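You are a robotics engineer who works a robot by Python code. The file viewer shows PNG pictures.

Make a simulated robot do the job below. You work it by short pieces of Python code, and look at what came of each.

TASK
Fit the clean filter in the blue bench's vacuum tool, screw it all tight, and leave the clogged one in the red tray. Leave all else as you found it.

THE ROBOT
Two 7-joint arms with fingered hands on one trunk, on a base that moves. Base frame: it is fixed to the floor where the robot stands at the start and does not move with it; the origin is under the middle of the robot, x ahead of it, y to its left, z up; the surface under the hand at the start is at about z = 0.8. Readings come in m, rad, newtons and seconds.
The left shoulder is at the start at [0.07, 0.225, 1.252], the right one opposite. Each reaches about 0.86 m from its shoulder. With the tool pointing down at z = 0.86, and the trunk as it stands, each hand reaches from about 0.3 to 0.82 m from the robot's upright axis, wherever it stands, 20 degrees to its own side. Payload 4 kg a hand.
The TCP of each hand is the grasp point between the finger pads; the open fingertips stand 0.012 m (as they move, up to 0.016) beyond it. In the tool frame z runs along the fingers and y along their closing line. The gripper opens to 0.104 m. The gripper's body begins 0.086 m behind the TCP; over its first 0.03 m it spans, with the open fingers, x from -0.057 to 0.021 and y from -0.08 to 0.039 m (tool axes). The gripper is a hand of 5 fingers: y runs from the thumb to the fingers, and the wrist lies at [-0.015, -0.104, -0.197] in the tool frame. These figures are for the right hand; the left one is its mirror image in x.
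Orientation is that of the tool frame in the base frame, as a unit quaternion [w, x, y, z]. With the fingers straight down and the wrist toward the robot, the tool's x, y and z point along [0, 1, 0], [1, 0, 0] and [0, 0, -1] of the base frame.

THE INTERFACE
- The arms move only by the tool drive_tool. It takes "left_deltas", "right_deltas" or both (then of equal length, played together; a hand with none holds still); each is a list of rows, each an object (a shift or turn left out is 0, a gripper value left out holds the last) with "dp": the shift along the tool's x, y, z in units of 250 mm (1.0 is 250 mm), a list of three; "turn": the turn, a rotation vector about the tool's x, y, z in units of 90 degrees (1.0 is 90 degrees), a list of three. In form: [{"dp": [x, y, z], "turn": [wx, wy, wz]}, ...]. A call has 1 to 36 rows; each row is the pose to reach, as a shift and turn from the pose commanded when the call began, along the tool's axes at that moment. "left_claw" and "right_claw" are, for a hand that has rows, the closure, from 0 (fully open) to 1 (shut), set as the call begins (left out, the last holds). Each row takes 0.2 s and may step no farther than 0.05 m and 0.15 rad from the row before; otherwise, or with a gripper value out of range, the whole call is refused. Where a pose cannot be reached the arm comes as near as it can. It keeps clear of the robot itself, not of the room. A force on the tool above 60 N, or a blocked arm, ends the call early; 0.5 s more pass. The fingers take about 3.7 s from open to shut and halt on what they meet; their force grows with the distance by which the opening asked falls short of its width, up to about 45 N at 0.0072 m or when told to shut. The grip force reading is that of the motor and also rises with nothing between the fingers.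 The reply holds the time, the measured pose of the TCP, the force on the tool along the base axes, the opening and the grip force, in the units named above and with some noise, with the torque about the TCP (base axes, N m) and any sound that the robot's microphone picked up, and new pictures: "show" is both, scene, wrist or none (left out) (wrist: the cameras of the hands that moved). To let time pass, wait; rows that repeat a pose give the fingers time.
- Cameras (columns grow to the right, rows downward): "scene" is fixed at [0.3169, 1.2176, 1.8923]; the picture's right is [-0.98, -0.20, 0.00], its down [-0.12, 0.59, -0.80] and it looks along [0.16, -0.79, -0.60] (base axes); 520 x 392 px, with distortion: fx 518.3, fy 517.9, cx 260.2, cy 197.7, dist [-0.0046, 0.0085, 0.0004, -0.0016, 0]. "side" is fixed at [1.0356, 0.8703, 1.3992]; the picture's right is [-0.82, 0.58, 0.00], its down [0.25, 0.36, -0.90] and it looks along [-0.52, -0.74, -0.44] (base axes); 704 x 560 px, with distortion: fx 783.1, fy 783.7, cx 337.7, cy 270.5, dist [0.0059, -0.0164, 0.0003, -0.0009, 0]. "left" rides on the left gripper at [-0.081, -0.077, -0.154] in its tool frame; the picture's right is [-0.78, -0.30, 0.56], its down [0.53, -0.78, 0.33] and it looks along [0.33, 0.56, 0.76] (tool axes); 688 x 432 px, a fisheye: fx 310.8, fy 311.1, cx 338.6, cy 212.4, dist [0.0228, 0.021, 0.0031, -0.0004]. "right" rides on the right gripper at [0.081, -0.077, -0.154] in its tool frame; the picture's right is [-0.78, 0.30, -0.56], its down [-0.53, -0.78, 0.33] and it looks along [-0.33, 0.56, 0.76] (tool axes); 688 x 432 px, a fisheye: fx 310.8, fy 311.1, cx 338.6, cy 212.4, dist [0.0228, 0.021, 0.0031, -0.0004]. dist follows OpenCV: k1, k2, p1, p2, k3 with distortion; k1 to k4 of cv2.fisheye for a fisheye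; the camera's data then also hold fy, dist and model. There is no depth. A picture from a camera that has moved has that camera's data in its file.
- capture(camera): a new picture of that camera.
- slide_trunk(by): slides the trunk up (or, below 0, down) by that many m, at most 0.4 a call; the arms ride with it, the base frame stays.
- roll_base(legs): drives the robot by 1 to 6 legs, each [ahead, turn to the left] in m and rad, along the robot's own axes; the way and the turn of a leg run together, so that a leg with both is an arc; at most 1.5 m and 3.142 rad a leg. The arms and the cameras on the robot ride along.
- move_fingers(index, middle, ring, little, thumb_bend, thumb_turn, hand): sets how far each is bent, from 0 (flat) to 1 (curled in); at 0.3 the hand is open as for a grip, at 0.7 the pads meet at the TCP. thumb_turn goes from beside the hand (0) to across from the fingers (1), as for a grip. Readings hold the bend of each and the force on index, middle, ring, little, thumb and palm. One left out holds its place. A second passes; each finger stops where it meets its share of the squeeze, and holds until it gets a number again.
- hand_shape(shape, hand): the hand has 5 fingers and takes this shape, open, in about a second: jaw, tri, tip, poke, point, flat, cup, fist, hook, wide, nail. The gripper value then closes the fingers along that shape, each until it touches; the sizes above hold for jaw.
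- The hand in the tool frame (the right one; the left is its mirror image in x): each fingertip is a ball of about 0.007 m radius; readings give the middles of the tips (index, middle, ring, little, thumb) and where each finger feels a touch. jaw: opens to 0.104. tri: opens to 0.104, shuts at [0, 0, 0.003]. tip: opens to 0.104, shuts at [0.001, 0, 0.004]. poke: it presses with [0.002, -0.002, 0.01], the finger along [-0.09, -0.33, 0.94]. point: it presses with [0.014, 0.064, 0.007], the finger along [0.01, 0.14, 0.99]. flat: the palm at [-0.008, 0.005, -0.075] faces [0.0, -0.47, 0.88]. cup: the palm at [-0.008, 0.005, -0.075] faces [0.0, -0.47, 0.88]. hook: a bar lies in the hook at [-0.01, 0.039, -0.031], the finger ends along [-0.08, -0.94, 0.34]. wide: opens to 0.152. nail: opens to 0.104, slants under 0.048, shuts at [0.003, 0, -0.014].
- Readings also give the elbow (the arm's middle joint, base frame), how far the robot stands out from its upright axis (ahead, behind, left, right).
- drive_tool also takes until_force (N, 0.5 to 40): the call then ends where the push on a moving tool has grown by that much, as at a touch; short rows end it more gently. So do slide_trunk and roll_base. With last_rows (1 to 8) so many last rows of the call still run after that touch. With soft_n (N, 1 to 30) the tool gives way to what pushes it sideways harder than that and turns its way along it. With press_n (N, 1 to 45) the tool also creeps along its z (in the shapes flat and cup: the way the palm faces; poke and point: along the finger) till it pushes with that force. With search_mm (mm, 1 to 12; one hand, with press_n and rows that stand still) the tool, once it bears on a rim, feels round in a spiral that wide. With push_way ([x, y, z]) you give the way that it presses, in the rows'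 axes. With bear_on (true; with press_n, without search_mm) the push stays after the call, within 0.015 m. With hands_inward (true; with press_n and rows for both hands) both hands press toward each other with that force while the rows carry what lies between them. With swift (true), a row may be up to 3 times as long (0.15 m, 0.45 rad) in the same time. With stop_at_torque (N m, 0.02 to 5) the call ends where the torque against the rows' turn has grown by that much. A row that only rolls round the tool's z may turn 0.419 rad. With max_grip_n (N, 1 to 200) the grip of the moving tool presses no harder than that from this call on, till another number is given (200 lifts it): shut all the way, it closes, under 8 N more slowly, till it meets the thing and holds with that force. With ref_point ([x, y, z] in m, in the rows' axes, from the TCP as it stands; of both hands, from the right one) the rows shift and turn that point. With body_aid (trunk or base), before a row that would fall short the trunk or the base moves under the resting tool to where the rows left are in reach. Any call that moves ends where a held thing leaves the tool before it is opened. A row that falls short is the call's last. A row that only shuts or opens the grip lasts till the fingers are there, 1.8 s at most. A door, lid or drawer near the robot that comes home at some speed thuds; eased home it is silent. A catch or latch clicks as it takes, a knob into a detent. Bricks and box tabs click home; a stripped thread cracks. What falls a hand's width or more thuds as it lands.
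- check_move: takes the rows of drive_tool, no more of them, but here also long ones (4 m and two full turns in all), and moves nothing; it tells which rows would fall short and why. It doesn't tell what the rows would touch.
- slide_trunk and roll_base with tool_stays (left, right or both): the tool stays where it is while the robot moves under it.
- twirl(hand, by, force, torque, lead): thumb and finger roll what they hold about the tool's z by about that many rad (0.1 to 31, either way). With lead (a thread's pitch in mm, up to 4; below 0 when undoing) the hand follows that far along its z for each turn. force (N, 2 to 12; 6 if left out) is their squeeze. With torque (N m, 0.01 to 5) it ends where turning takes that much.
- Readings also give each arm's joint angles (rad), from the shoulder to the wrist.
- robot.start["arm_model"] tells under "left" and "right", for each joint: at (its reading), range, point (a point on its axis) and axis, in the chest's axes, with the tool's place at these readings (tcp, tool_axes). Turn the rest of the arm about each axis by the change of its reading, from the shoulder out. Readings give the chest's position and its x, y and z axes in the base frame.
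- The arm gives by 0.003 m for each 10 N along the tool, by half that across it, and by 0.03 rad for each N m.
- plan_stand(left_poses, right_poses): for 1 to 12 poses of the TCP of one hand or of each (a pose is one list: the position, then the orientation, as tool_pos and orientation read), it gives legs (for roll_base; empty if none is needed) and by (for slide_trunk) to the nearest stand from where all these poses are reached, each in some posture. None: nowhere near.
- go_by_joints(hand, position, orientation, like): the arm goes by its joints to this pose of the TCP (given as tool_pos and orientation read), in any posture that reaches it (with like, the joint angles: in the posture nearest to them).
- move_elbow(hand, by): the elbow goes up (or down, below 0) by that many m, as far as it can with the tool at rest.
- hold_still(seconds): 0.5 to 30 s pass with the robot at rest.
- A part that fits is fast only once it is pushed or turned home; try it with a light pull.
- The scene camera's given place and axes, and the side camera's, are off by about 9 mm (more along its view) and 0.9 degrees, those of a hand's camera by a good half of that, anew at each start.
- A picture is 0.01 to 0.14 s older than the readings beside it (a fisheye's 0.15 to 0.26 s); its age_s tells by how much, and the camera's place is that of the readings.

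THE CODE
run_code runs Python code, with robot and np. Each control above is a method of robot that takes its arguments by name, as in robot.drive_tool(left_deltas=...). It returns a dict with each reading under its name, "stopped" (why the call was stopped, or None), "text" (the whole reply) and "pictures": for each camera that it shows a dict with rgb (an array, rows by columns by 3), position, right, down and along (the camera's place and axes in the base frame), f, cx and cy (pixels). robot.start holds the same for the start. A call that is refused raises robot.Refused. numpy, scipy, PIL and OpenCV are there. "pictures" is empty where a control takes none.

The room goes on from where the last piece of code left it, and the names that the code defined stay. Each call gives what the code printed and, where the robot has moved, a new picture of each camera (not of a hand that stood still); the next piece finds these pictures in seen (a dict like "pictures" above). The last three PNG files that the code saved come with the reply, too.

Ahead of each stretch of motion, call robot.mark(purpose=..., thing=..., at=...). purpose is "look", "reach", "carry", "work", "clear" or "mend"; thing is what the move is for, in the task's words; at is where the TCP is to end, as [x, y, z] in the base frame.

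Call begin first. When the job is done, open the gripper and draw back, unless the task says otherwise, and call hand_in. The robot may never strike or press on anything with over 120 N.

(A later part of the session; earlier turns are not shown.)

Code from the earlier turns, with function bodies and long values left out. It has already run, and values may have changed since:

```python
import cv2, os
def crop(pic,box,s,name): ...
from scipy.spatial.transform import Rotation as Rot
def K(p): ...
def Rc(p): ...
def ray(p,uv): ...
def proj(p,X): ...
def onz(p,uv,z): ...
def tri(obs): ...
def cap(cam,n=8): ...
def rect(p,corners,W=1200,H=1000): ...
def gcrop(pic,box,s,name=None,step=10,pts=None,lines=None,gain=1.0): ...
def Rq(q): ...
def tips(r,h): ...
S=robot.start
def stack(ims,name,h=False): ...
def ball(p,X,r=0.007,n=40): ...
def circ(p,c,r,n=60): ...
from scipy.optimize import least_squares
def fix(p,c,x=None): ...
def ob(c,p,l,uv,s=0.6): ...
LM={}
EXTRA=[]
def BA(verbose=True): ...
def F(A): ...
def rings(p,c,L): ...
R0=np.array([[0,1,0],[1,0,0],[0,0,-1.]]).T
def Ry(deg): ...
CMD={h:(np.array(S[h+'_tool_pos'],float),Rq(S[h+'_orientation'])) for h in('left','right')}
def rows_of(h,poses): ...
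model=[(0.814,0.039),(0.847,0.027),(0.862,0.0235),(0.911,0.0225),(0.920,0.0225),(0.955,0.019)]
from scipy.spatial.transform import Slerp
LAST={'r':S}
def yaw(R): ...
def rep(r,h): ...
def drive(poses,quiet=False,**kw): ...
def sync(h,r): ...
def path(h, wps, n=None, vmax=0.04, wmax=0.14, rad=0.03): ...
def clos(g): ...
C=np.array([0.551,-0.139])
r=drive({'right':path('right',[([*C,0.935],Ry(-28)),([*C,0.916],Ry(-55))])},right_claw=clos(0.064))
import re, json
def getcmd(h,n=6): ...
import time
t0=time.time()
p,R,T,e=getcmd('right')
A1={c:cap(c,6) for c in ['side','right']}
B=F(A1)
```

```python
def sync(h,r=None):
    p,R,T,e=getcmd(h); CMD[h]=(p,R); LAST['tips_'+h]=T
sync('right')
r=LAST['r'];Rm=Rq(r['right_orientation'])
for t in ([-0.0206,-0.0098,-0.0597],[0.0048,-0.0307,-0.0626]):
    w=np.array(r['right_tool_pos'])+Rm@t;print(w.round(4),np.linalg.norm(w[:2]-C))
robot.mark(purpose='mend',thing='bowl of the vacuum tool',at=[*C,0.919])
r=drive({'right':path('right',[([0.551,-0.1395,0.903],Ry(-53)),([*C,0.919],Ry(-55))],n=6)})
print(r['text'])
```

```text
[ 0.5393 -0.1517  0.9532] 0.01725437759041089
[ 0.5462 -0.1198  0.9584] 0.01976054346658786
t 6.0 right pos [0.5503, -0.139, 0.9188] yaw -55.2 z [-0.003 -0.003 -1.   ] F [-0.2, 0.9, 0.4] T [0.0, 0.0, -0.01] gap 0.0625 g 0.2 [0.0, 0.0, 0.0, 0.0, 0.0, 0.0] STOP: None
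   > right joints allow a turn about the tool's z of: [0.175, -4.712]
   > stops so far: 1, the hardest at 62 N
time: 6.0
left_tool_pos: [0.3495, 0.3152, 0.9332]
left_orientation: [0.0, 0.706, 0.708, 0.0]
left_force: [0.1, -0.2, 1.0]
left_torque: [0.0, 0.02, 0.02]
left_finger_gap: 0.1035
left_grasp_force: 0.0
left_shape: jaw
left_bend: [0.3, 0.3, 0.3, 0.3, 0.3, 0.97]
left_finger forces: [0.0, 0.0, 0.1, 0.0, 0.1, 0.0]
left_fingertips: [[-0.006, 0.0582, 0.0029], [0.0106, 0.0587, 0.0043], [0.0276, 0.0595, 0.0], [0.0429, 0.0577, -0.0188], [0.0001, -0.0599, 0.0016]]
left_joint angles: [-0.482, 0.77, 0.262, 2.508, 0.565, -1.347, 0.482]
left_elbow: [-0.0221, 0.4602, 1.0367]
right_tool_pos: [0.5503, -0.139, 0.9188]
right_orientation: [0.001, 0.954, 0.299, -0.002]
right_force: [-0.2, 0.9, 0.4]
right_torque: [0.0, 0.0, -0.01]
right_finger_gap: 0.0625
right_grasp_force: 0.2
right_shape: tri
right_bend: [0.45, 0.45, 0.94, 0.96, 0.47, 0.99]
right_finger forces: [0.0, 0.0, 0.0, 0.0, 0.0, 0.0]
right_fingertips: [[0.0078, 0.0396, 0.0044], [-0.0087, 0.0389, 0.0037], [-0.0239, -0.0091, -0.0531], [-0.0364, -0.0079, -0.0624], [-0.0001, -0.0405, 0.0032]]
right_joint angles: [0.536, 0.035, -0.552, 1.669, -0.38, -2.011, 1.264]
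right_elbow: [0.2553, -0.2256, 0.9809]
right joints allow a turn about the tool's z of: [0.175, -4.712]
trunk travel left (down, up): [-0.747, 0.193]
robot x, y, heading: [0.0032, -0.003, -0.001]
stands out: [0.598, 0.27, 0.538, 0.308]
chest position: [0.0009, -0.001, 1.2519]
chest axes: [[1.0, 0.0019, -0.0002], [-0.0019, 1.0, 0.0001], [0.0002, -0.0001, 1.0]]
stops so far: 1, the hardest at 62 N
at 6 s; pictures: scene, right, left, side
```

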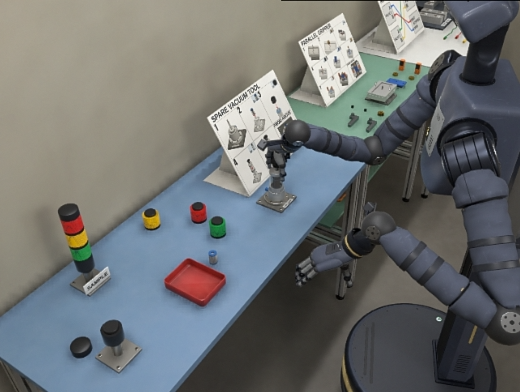

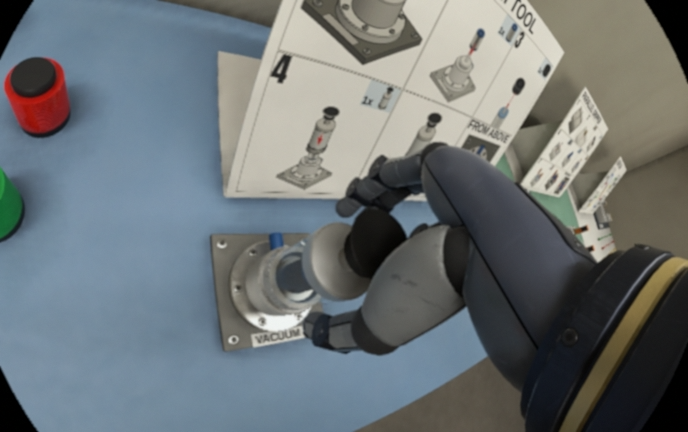

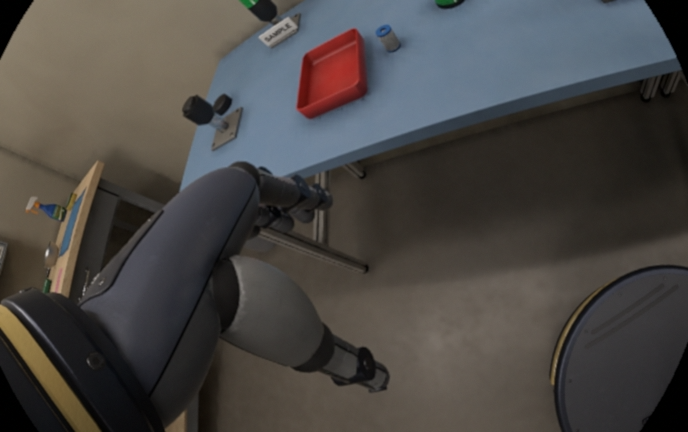

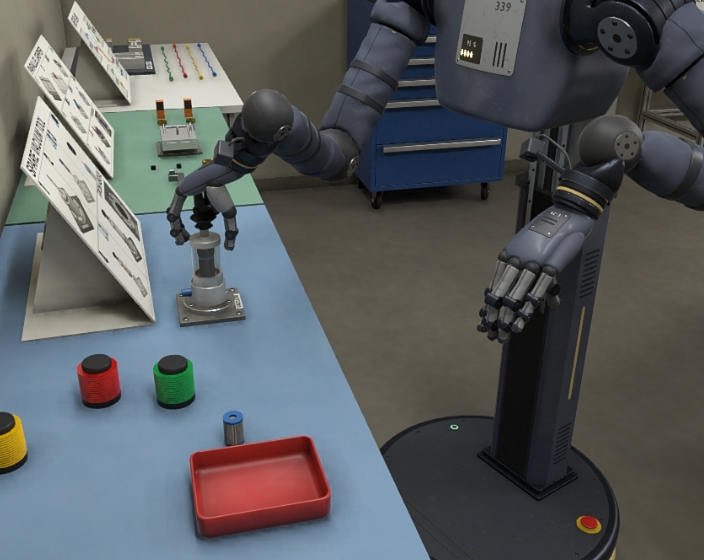

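```python
A2={c:cap(c,6) for c in ['side','right','scene']};B=F(A2);r=LAST['r'];T2=tips(r,'right')
gcrop(B['side'],(150,180,250,300),8,'a.png',10,None,rings(B['side'],C,model)+[ball(B['side'],t) for t in T2],1.5)
gcrop(B['right'],(200,180,440,370),5,'b.png',20,proj(B['right'],[LM[k] for k in('s1','s2','s3','s4')]),rings(B['right'],C,model)+[ball(B['right'],t) for t in T2],1.3)
gcrop(B['right'],(0,40,120,160),6,'c.png',20,proj(B['right'],[LM['red']]))
```

```text
at 6 s; pictures: a.png, b.png, c.png
```

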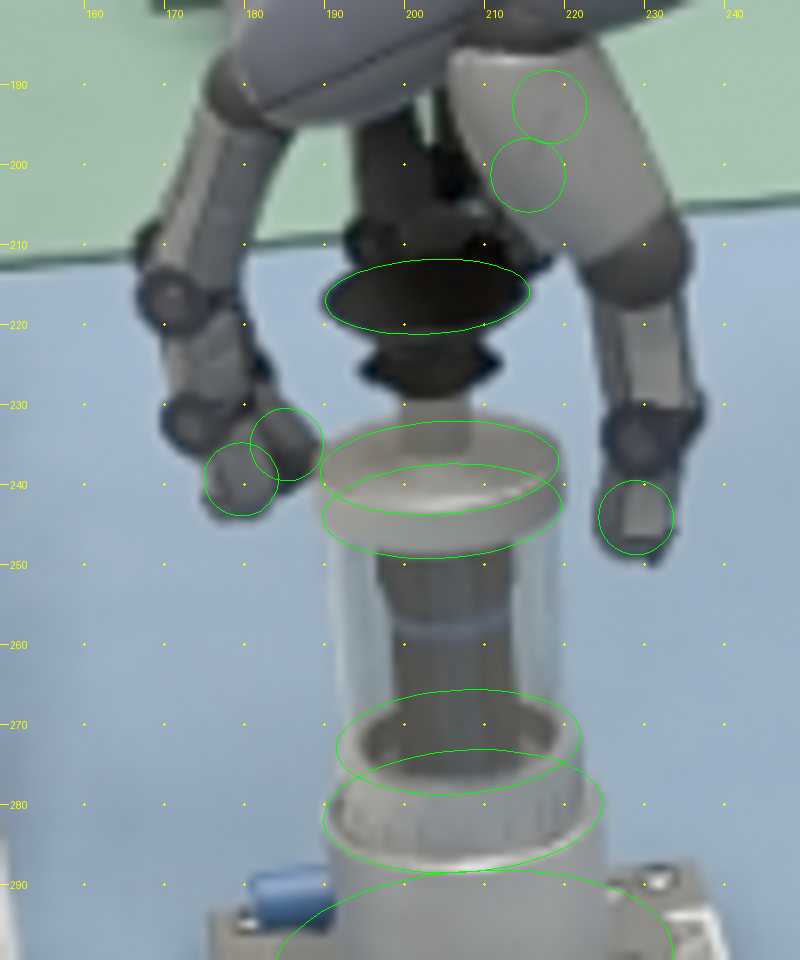

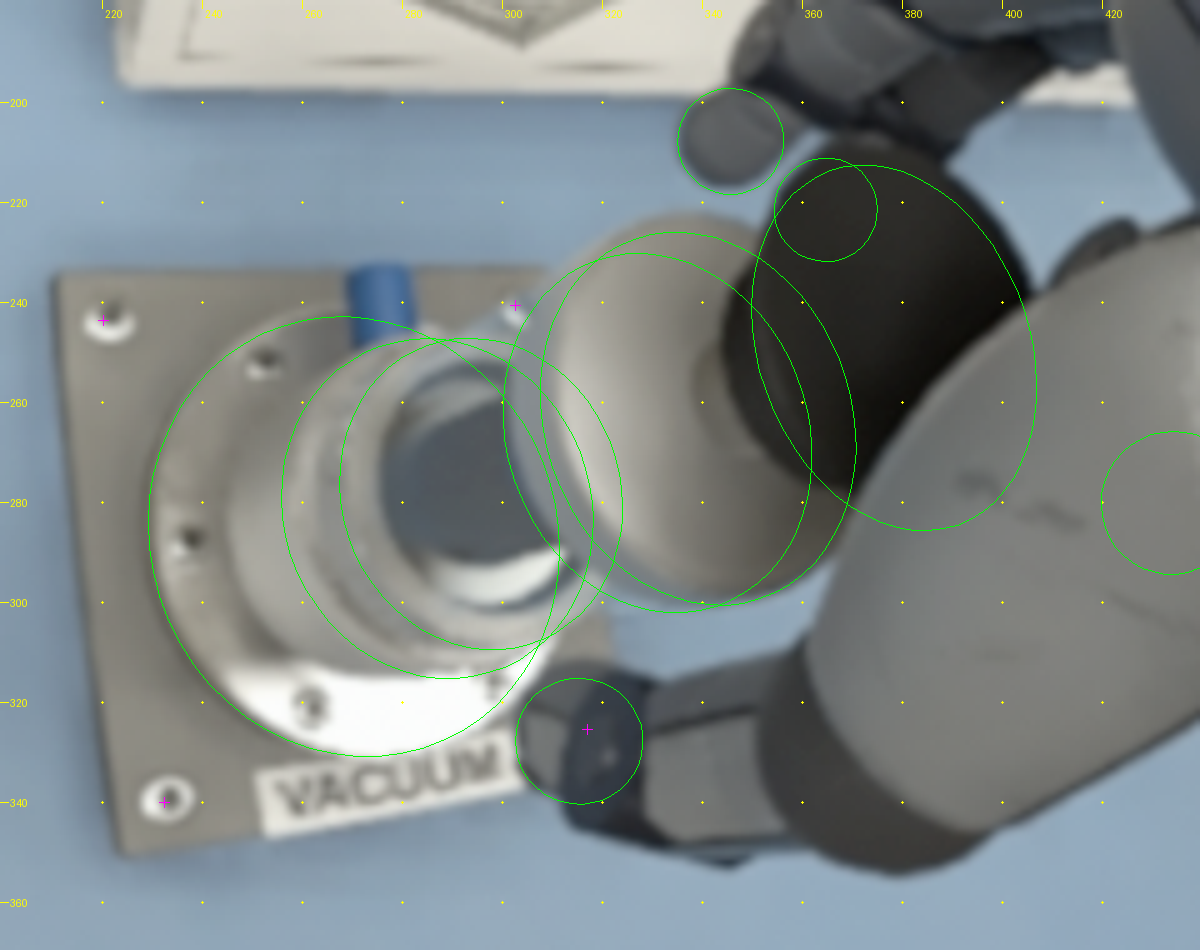

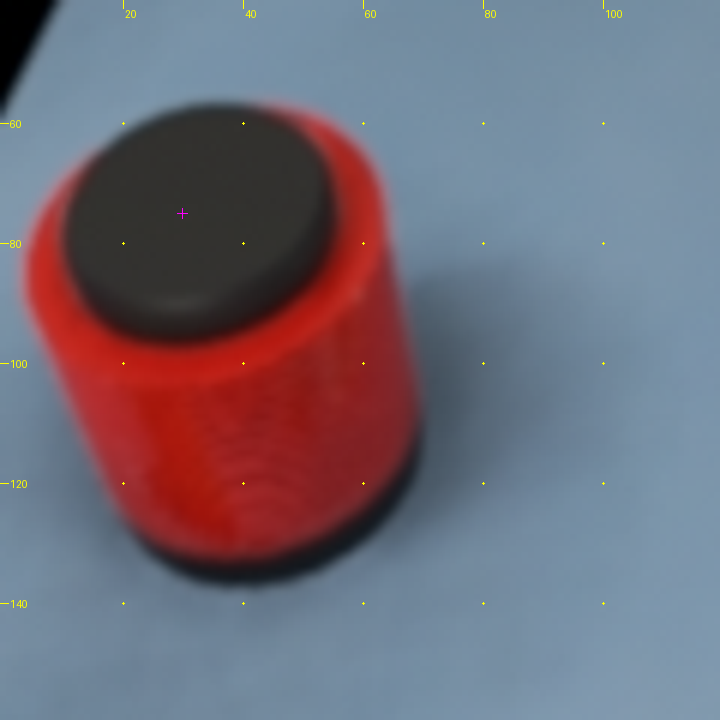

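```python
c='side';p=A2[c]
for l,uv,s in [(T2[0],(179.5,239.7),.6),(T2[1],(184.7,236.2),.7),(T2[4],(228.5,244.6),.6)]: ob(c,p,l,uv,s)
c='right';p=A2[c]
for l,uv,s in [(T2[0],(344.8,207),.7),(T2[1],(364.5,220.5),.7),('s1',(221.3,243.2),.5),('s2',(233,339.3),.5),('red',(32.3,73.5),1.2)]: ob(c,p,l,uv,s)
p=A1[c]
for l,uv,s in [('s1',(238.4,240.8),.6),('s2',(244,344.2),.6),('s4',(328.2,241.8),.6)]: ob(c,p,l,uv,s)
def sq(L):
    a,b,c_,d=[L[k][:2] for k in('s1','s2','s3','s4')]
    u=a-c_;v=b-d
    return np.r_[(a+c_-b-d)/.0002,(np.array([-u[1],u[0]])-v)/.0002]
EXTRA.append(sq)
BA()
C2=np.mean([LM[k] for k in('s1','s2','s3','s4')],0)[:2];print(C2)
B=F(A2)
model=[(0.814,0.039),(0.847,0.027),(0.862,0.0235),(0.912,0.023),(0.921,0.023),(0.955,0.020)]
gcrop(B['side'],(150,180,250,320),8,'a.png',10,None,rings(B['side'],C2,model),1.5)
gcrop(B['right'],(200,180,440,370),5,'b.png',20,proj(B['right'],[LM[k] for k in('s1','s2','s3','s4')]),rings(B['right'],C2,model),1.3)
```

```text
bBL [ 0.6424 -0.139   0.8055] [1.2 1.9 1.8]
bTL [ 0.7856 -0.1899  1.0636] [1.4 1.9 1.3]
bTR [ 0.6437 -0.5785  1.0653] [2.4 8.2 2.9]
filt [0.6816 0.178  0.8341] [1. 1. 1.]
green [0.6998 0.0548 0.8525] [0.9 0.9 0.9]
red [ 0.7785 -0.0027  0.8525] [0.9 1.  0.9]
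s1 [ 0.6033 -0.1161  0.8078] [0.4 0.5 0.7]
s2 [ 0.5271 -0.0861  0.8078] [0.4 0.5 0.8]
s3 [ 0.497  -0.1625  0.8078] [0.5 0.6 0.8]
s4 [ 0.5734 -0.1925  0.8078] [0.5 0.6 0.8]
{'scene': array([-0.022 , -0.0086,  0.0075, -0.0016,  0.005 ,  0.0202]), 'side': array([ 0.0051,  0.0131, -0.0032,  0.0025,  0.0033,  0.0053]), 'right': array([-0.003 , -0.0045, -0.0043, -0.    ,  0.0055,  0.0037]), 'left': array([ 0.0019,  0.0036,  0.0039, -0.0007, -0.0037,  0.008 ])}
cost 21.414143947692928 n 56
[ 0.55019579 -0.13929953]
at 6 s; pictures: a.png, b.png
```

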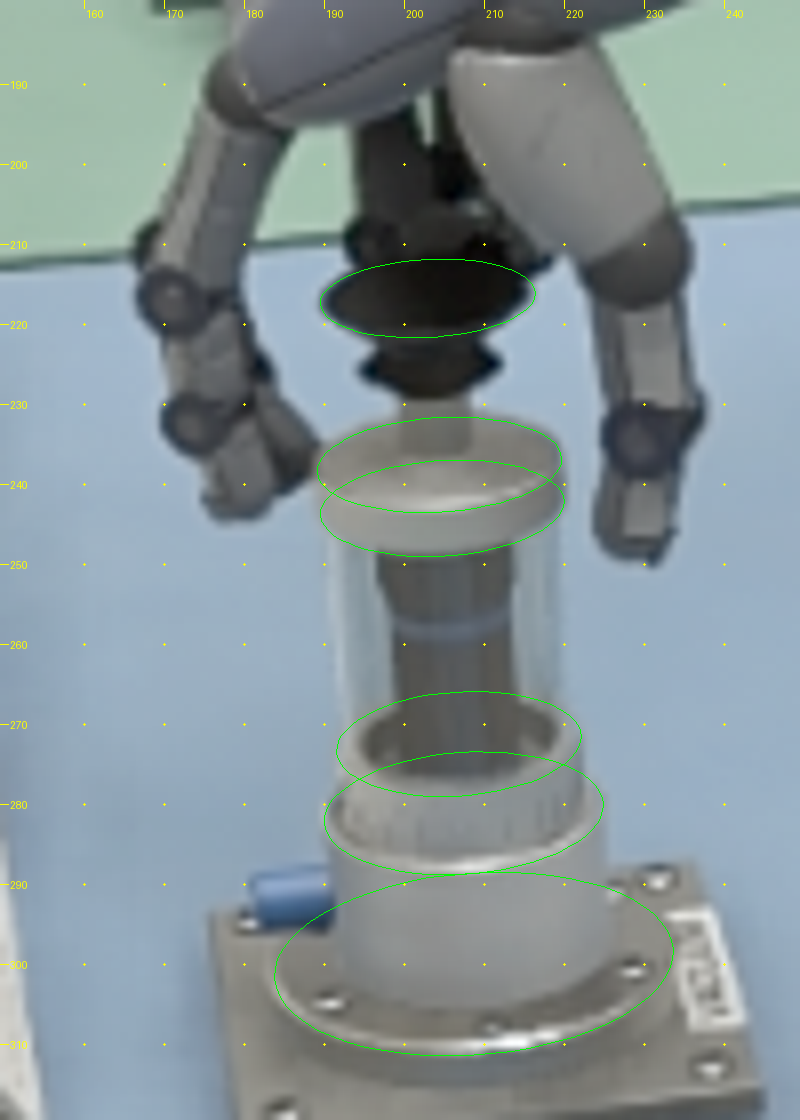

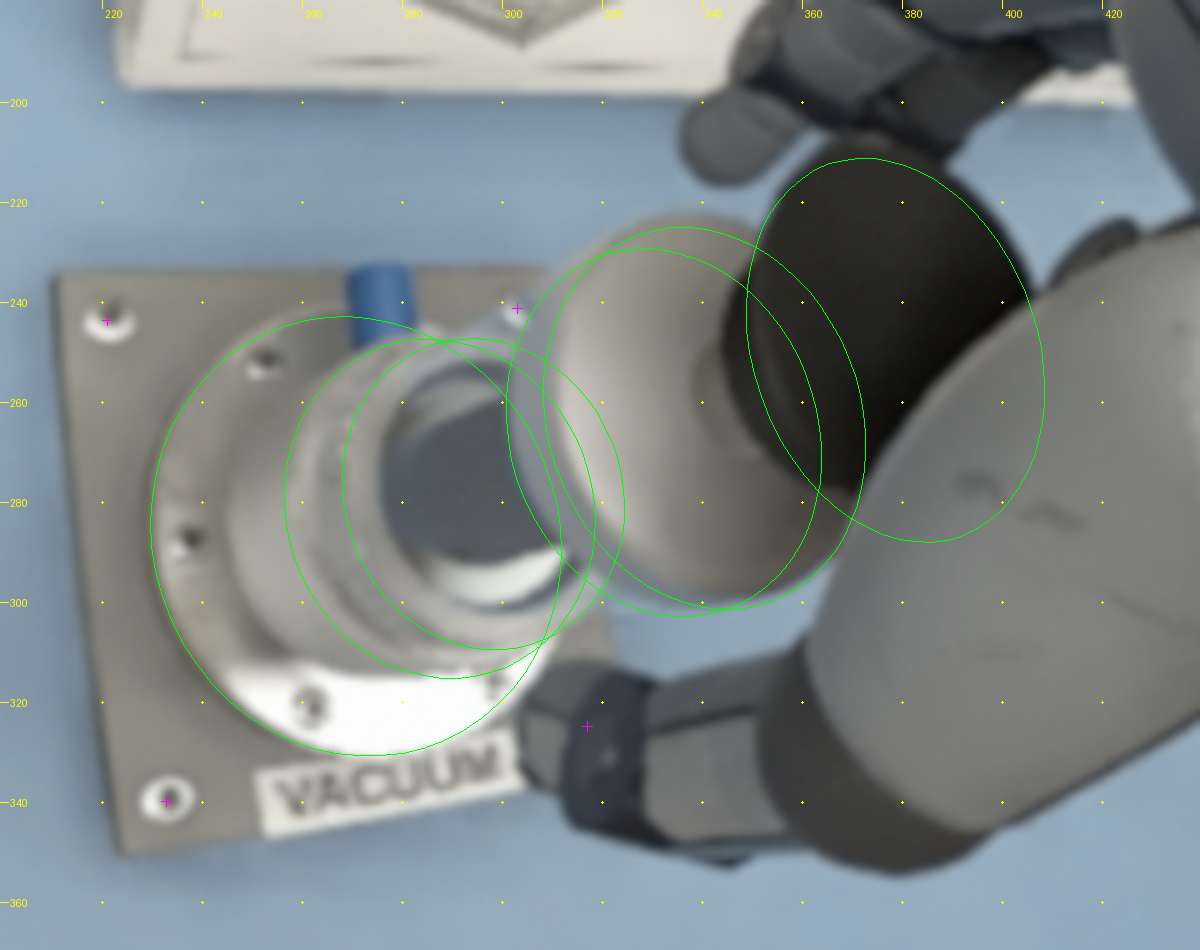

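```python
C=np.array([0.5506,-0.1393])
class Halt(Exception): pass
def ok(r):
    if r['stopped']: raise Halt(r['stopped'])
    return r
def grip(h,g,n=1,**kw):
    return drive({h:[CMD[h]]*n},**{h+'_claw':clos(g)},**kw)
robot.mark(purpose='work',thing='bowl of the vacuum tool (unscrew)',at=[*C,0.919])
r=ok(grip('right',0.0,2,max_grip_n=25));print(r['right_fingertips'])
def turn_rows(p,a0,a1,n,dz=0,ease=2.):
    v=np.minimum(1,np.minimum(np.arange(1,n+1),np.arange(n,0,-1))/ease);u=np.cumsum(v)/v.sum()
    return [(np.array(p)+[0,0,dz*t],Ry(a0+(a1-a0)*t)) for t in u]
if 0.036<r['right_finger_gap']<0.05 and np.linalg.norm(r['right_force'])<15:
    r=drive({'right':turn_rows(CMD['right'][0],-55,-20,6)},stop_at_torque=1.5);print(r['right_fingertips'])
```

```text
t 7.9 right pos [0.5499, -0.1397, 0.9183] yaw -55.2 z [-0.003 -0.003 -1.   ] F [-1.7, -0.8, 0.5] T [0.02, -0.01, -0.05] gap 0.035 g 24.5 [12.2, 12.7, 0.0, 0.0, 24.7, 0.0] STOP: None
   > right_touch: [[0.0077, 0.023, 0.0041], [-0.0068, 0.0221, 0.0041], -, -, [0.0004, -0.0227, 0.0036]]
   > right joints allow a turn about the tool's z of: [0.175, -4.712]
   > stops so far: 1, the hardest at 62 N
[[0.0094, 0.0277, 0.0037], [-0.0089, 0.026, 0.0038], [-0.0248, -0.0075, -0.0616], [-0.0365, -0.0063, -0.0676], [0.0007, -0.0281, 0.0029]]
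at 8 s; pictures: scene, right, side
```

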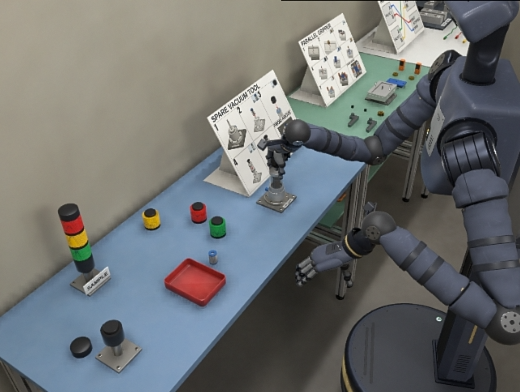

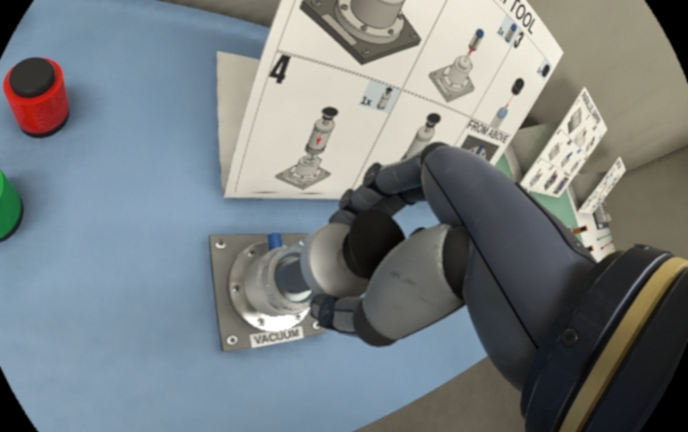

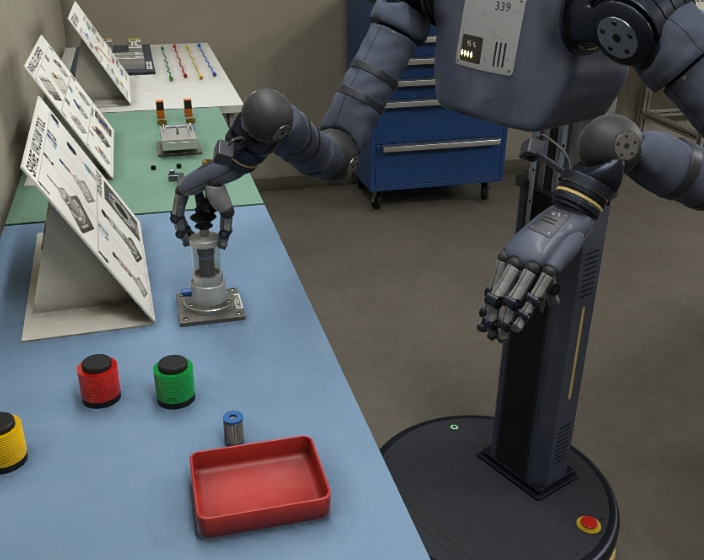

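```python
r=drive({'right':turn_rows(CMD['right'][0],-55,-20,6)},stop_at_torque=1.5);print(r['right_fingertips'])
A3={c:cap(c,4) for c in ['side','right']};B=F(A3)
gcrop(B['side'],(150,180,250,320),8,'a.png',10,None,rings(B['side'],C2,model),1.5)
gcrop(B['right'],(200,180,440,370),5,'b.png',20,None,None,1.3)
```

```text
t 9.7 right pos [0.551, -0.1399, 0.9188] yaw -20.0 z [-0.002 -0.001 -1.   ] F [-0.4, -1.1, 0.5] T [-0.06, -0.05, -0.05] gap 0.0344 g 25.3 [11.2, 12.6, 0.0, 0.1, 22.6, 0.0] STOP: None
   > right_touch: [[0.0081, 0.0217, 0.0041], [-0.0067, 0.0223, 0.0052], -, -, [-0.0019, -0.0229, 0.0025]]
   > right joints allow a turn about the tool's z of: [0.698, -4.014]
   > stops so far: 1, the hardest at 62 N
[[0.01, 0.0262, 0.004], [-0.0089, 0.026, 0.0038], [-0.0258, -0.0036, -0.0661], [-0.037, -0.006, -0.0712], [-0.0034, -0.0262, 0.004]]
at 10 s; pictures: scene, right, side, a.png, b.png
```

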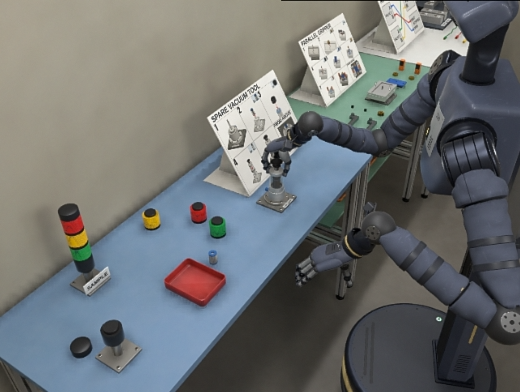

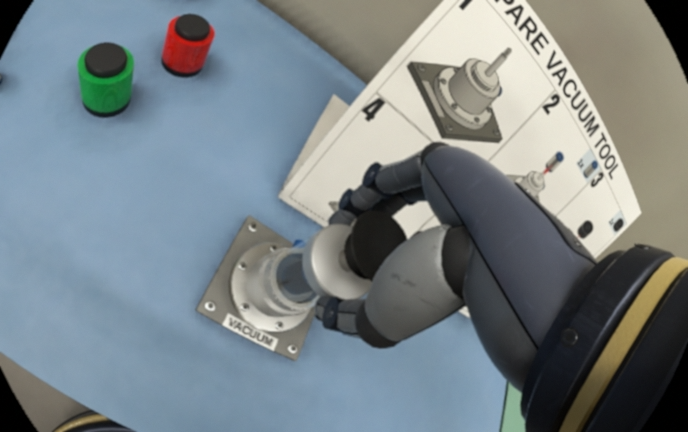

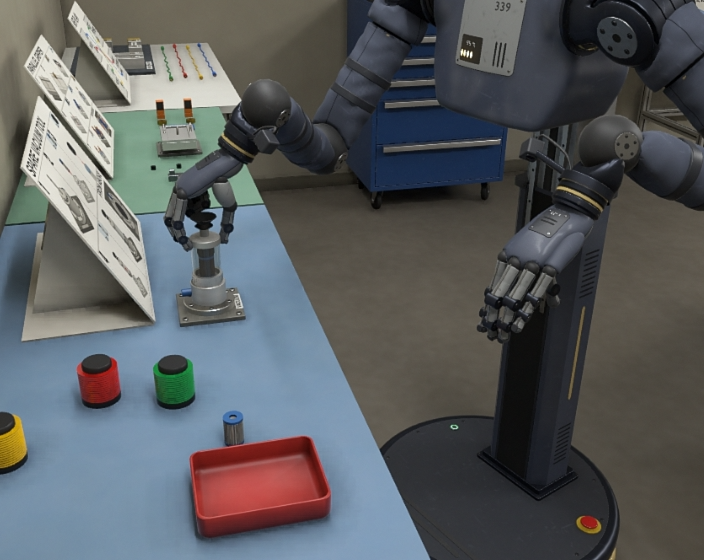

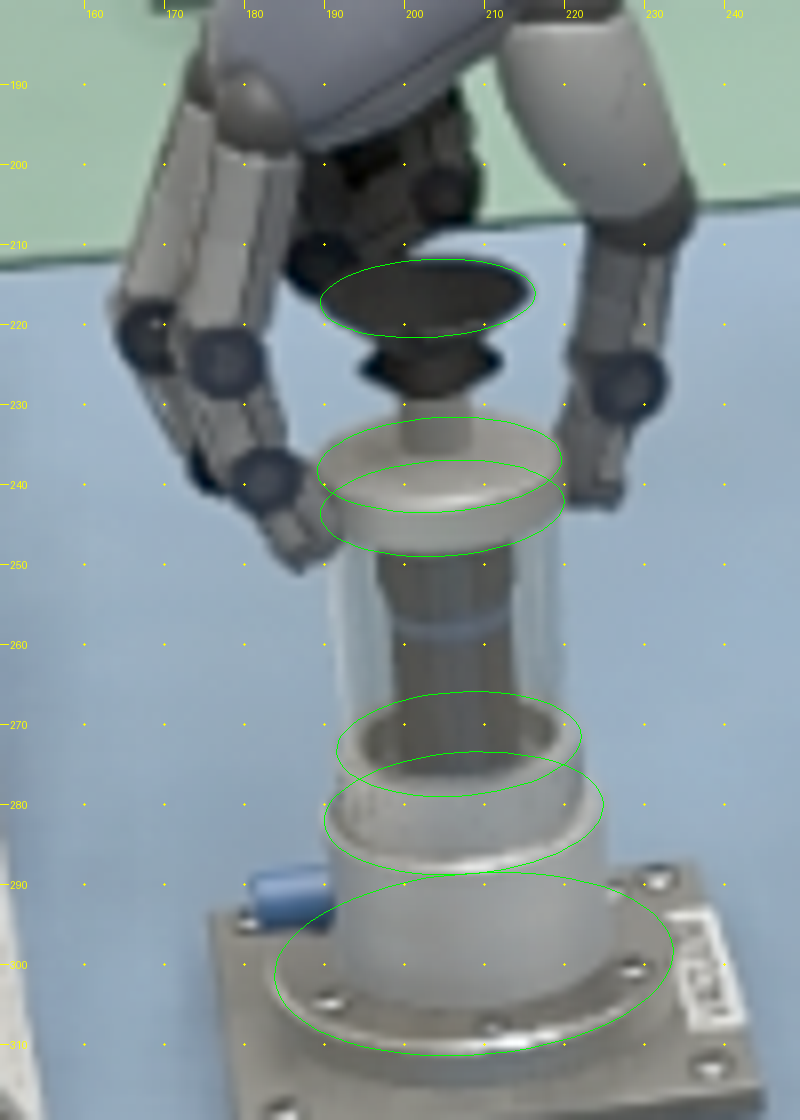

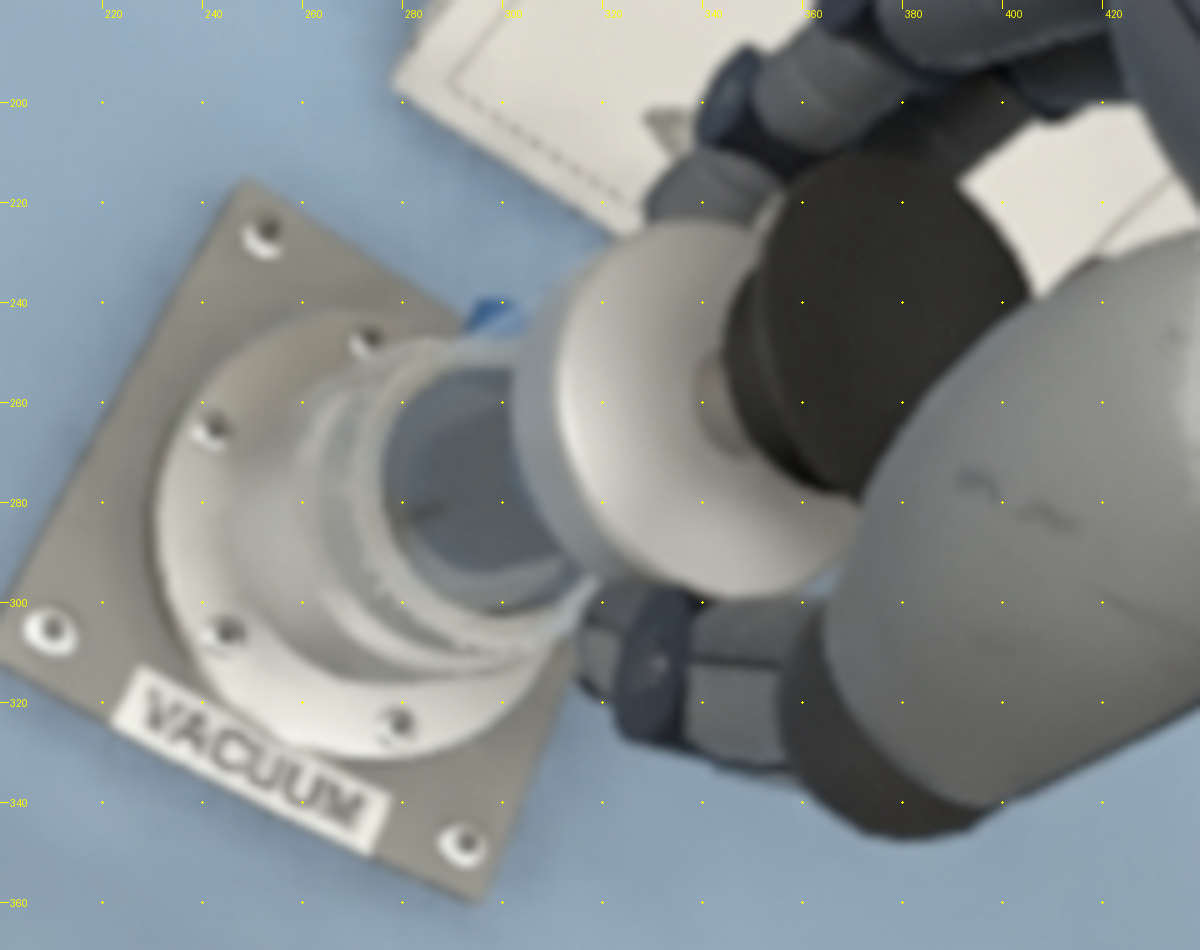

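```python
r=drive({'right':turn_rows([0.5512,-0.1395,0.919],-20,130,9,dz=0.002)},stop_at_torque=0.8,max_grip_n=15);print(r['right_fingertips'],r['right_joint angles'])
A4={c:cap(c,4) for c in ['side','right']};B=F(A4)
gcrop(B['side'],(150,180,250,320),8,'a.png',10,None,rings(B['side'],C2,model),1.5)
gcrop(B['right'],(200,180,440,370),5,'b.png',20,proj(B['right'],[LM[k] for k in('s1','s2','s3','s4')]),rings(B['right'],C2,model),1.3)
crop(A3['right'],(400,30,530,150),8,'c.png')
```

```text
t 11.9 right pos [0.5512, -0.1375, 0.9216] yaw 129.9 z [ 0.003  0.01  -1.   ] F [1.3, 3.1, -1.4] T [0.01, -0.01, -0.02] gap 0.037 g 15.1 [7.9, 9.3, 0.0, 0.1, 15.0, 0.0] STOP: None
   > right_touch: [[0.0077, 0.0231, 0.0036], [-0.0073, 0.0222, 0.0042], -, -, [-0.0001, -0.0233, 0.0029]]
   > right joints allow a turn about the tool's z of: [3.316, -1.396]
   > stops so far: 1, the hardest at 62 N
[[0.0081, 0.0267, 0.0042], [-0.0089, 0.026, 0.0038], [-0.0258, -0.0036, -0.0661], [-0.037, -0.006, -0.0712], [0.0002, -0.0281, 0.0026]] [0.983, 0.349, -0.782, 1.047, 1.466, -1.84, -1.714]
at 12 s; pictures: scene, right, side, a.png, b.png, c.png
```

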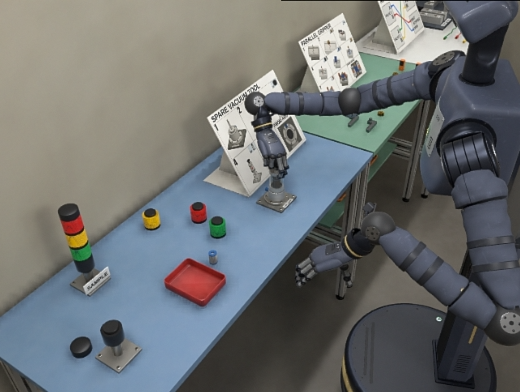

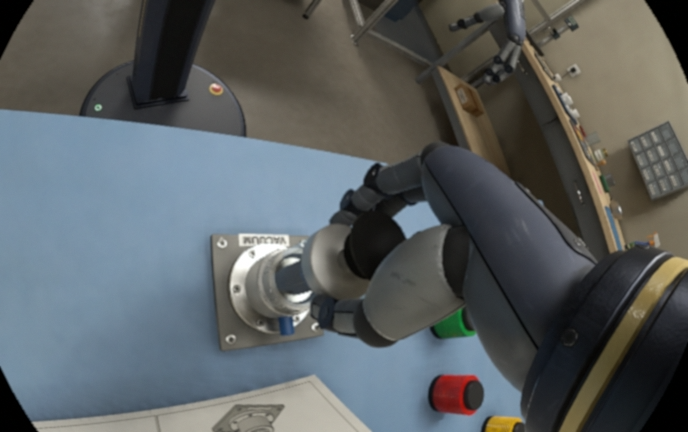

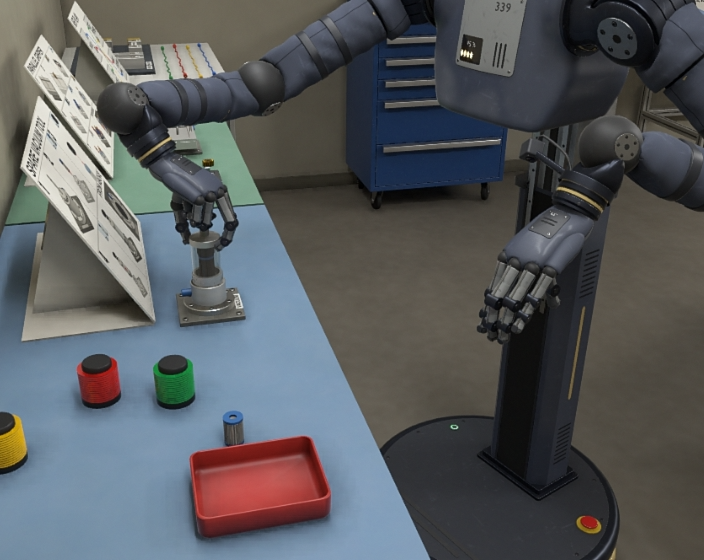

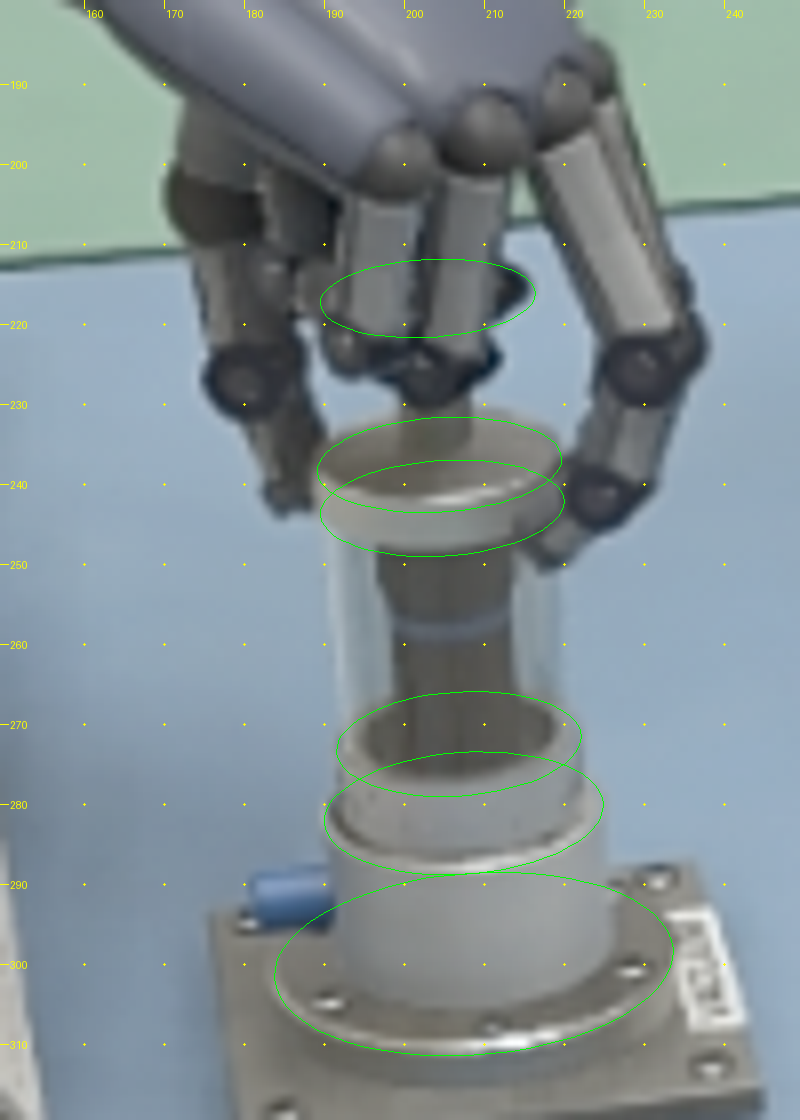

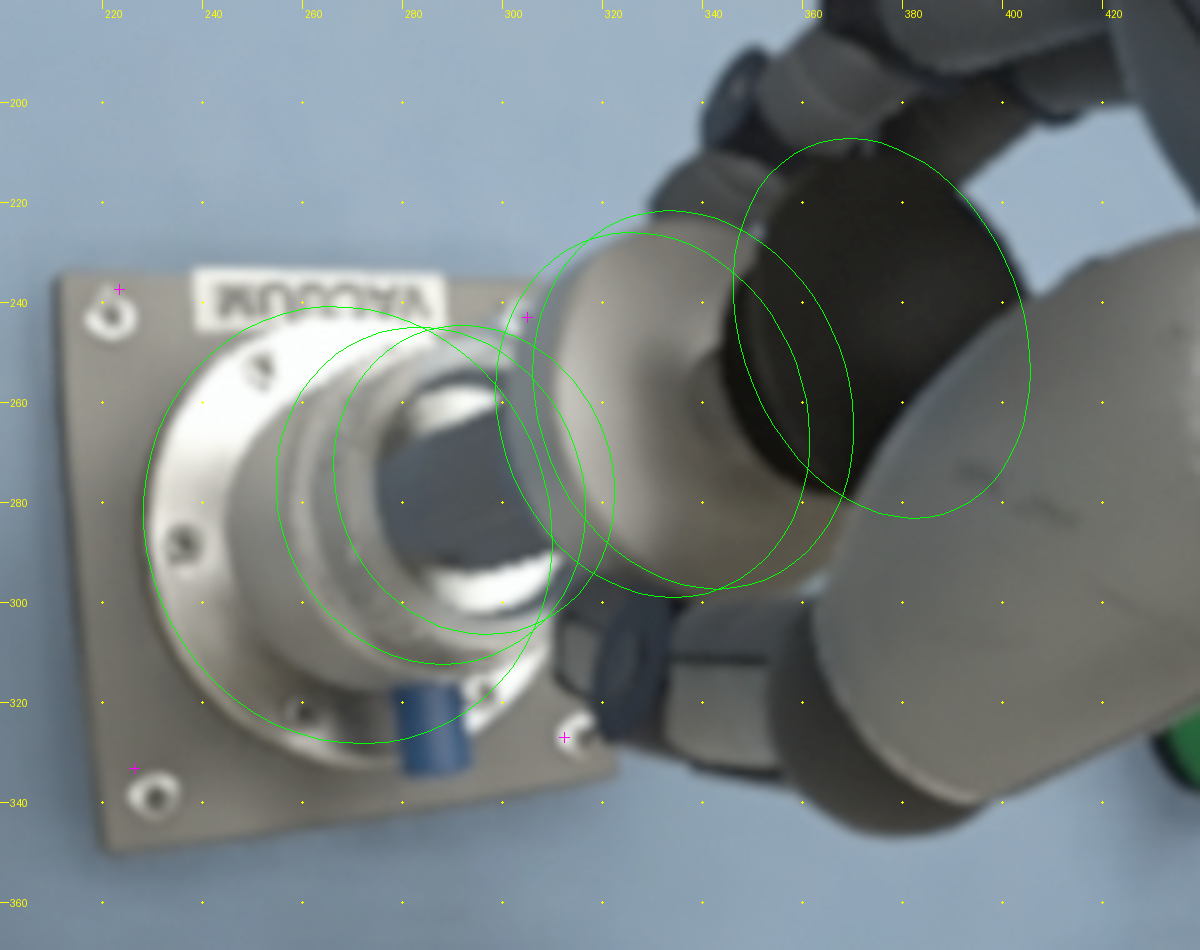

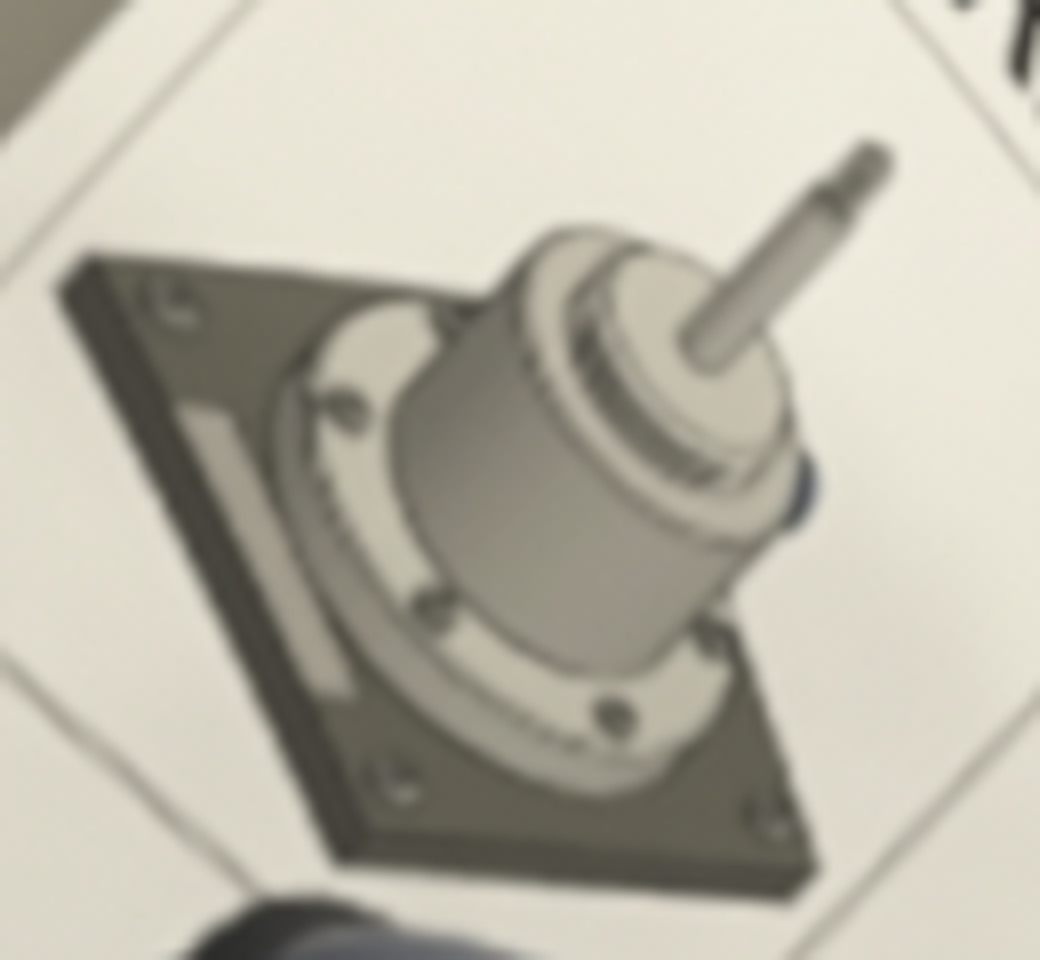

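```python
def shift(ref,cur,box):
    a=cv2.cvtColor(ref['rgb'],cv2.COLOR_RGB2GRAY).astype(np.float32);b=cv2.cvtColor(cur['rgb'],cv2.COLOR_RGB2GRAY).astype(np.float32)
    k=10;m=10
    t=cv2.resize(a[box[1]:box[3],box[0]:box[2]],None,fx=k,fy=k,interpolation=cv2.INTER_CUBIC)
    s=cv2.resize(b[box[1]-m:box[3]+m,box[0]-m:box[2]+m],None,fx=k,fy=k,interpolation=cv2.INTER_CUBIC)
    _,mx,_,loc=cv2.minMaxLoc(cv2.matchTemplate(s,t,cv2.TM_CCOEFF_NORMED));return round(loc[0]/k-m,2),round(loc[1]/k-m,2),round(mx,2)
def rewind(h,p,a0,a1,g,n=9):
    z0=CMD[h][0]
    rows=[CMD[h]]+[(z0+(np.array(p)-z0)*(i+1)/n,R) for i,(q,R) in enumerate(turn_rows(p,a0,a1,n))]
    return ok(drive({h:rows},**{h+'_claw':clos(g)}))
C=np.array([0.5510,-0.1393])
print(shift(A2['side'],A4['side'],(192,238,218,252)),shift(A2['side'],A4['side'],(190,266,224,283)))
def bowl_undo(z):
    rewind('right',[*C,z],130,-50,0.060)
    ok(grip('right',0,1,max_grip_n=15))
    rows=turn_rows([*C,z],-50,130,9,dz=0.001);rows+= [(rows[-1][0]+[0,0,0.002],rows[-1][1])]*2
    r=ok(drive({'right':rows},stop_at_torque=0.8))
    s=cap('side',4);print('shift',shift(A2['side'],s,(192,238,218,252)),shift(A2['side'],s,(190,266,224,283)))
    s=fix(s,'side');gcrop(s,(150,180,250,320),6,'a.png',10,None,rings(s,C2,model),1.5);return r
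r=bowl_undo(0.9197)
```

```text
(-0.2, 0.0, 0.72) (-0.1, -0.5, 0.96)
t 15.7 right pos [0.5523, -0.1398, 0.9191] yaw -50.1 z [ 0.001  0.009 -1.   ] F [-0.5, -0.1, 0.0] T [0.0, -0.01, -0.02] gap 0.0613 g 0.1 [0.0, 0.0, 0.7, 0.0, 0.1, 0.1] STOP: None
   > right_touch: [-, -, [-0.0195, 0.0007, -0.039], -, -]
   > right joints allow a turn about the tool's z of: [0.175, -4.538]
   > stops so far: 1, the hardest at 62 N
t 17.5 right pos [0.5528, -0.1401, 0.9191] yaw -49.8 z [-0.003  0.008 -1.   ] F [0.3, -1.4, -0.5] T [0.07, -0.02, 0.0] gap 0.0371 g 10.3 [4.7, 6.5, 1.0, 0.0, 9.7, 0.1] STOP: None
   > right_touch: [[0.0075, 0.0222, 0.0036], [-0.0078, 0.0213, 0.0037], [-0.0226, -0.0012, -0.0416], -, [0.0011, -0.0237, 0.0042]]
   > right joints allow a turn about the tool's z of: [0.175, -4.538]
   > stops so far: 1, the hardest at 62 N
t 20.2 right pos [0.5522, -0.1378, 0.921] yaw 130.0 z [ 0.003  0.003 -1.   ] F [-1.3, 2.5, -3.3] T [0.0, -0.02, -0.06] gap 0.0382 g 15.4 [6.4, 9.2, 0.0, 0.0, 12.4, 0.0] STOP: None
   > right_touch: [[0.0075, 0.0217, 0.0038], [-0.0072, 0.0232, 0.0036], -, -, [0.0002, -0.0223, 0.004]]
   > right joints allow a turn about the tool's z of: [3.142, -1.396]
   > stops so far: 1, the hardest at 62 N
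shift (-0.2, -0.7, 0.73) (-0.1, -1.1, 0.96)
at 20 s; pictures: scene, side, a.png
```

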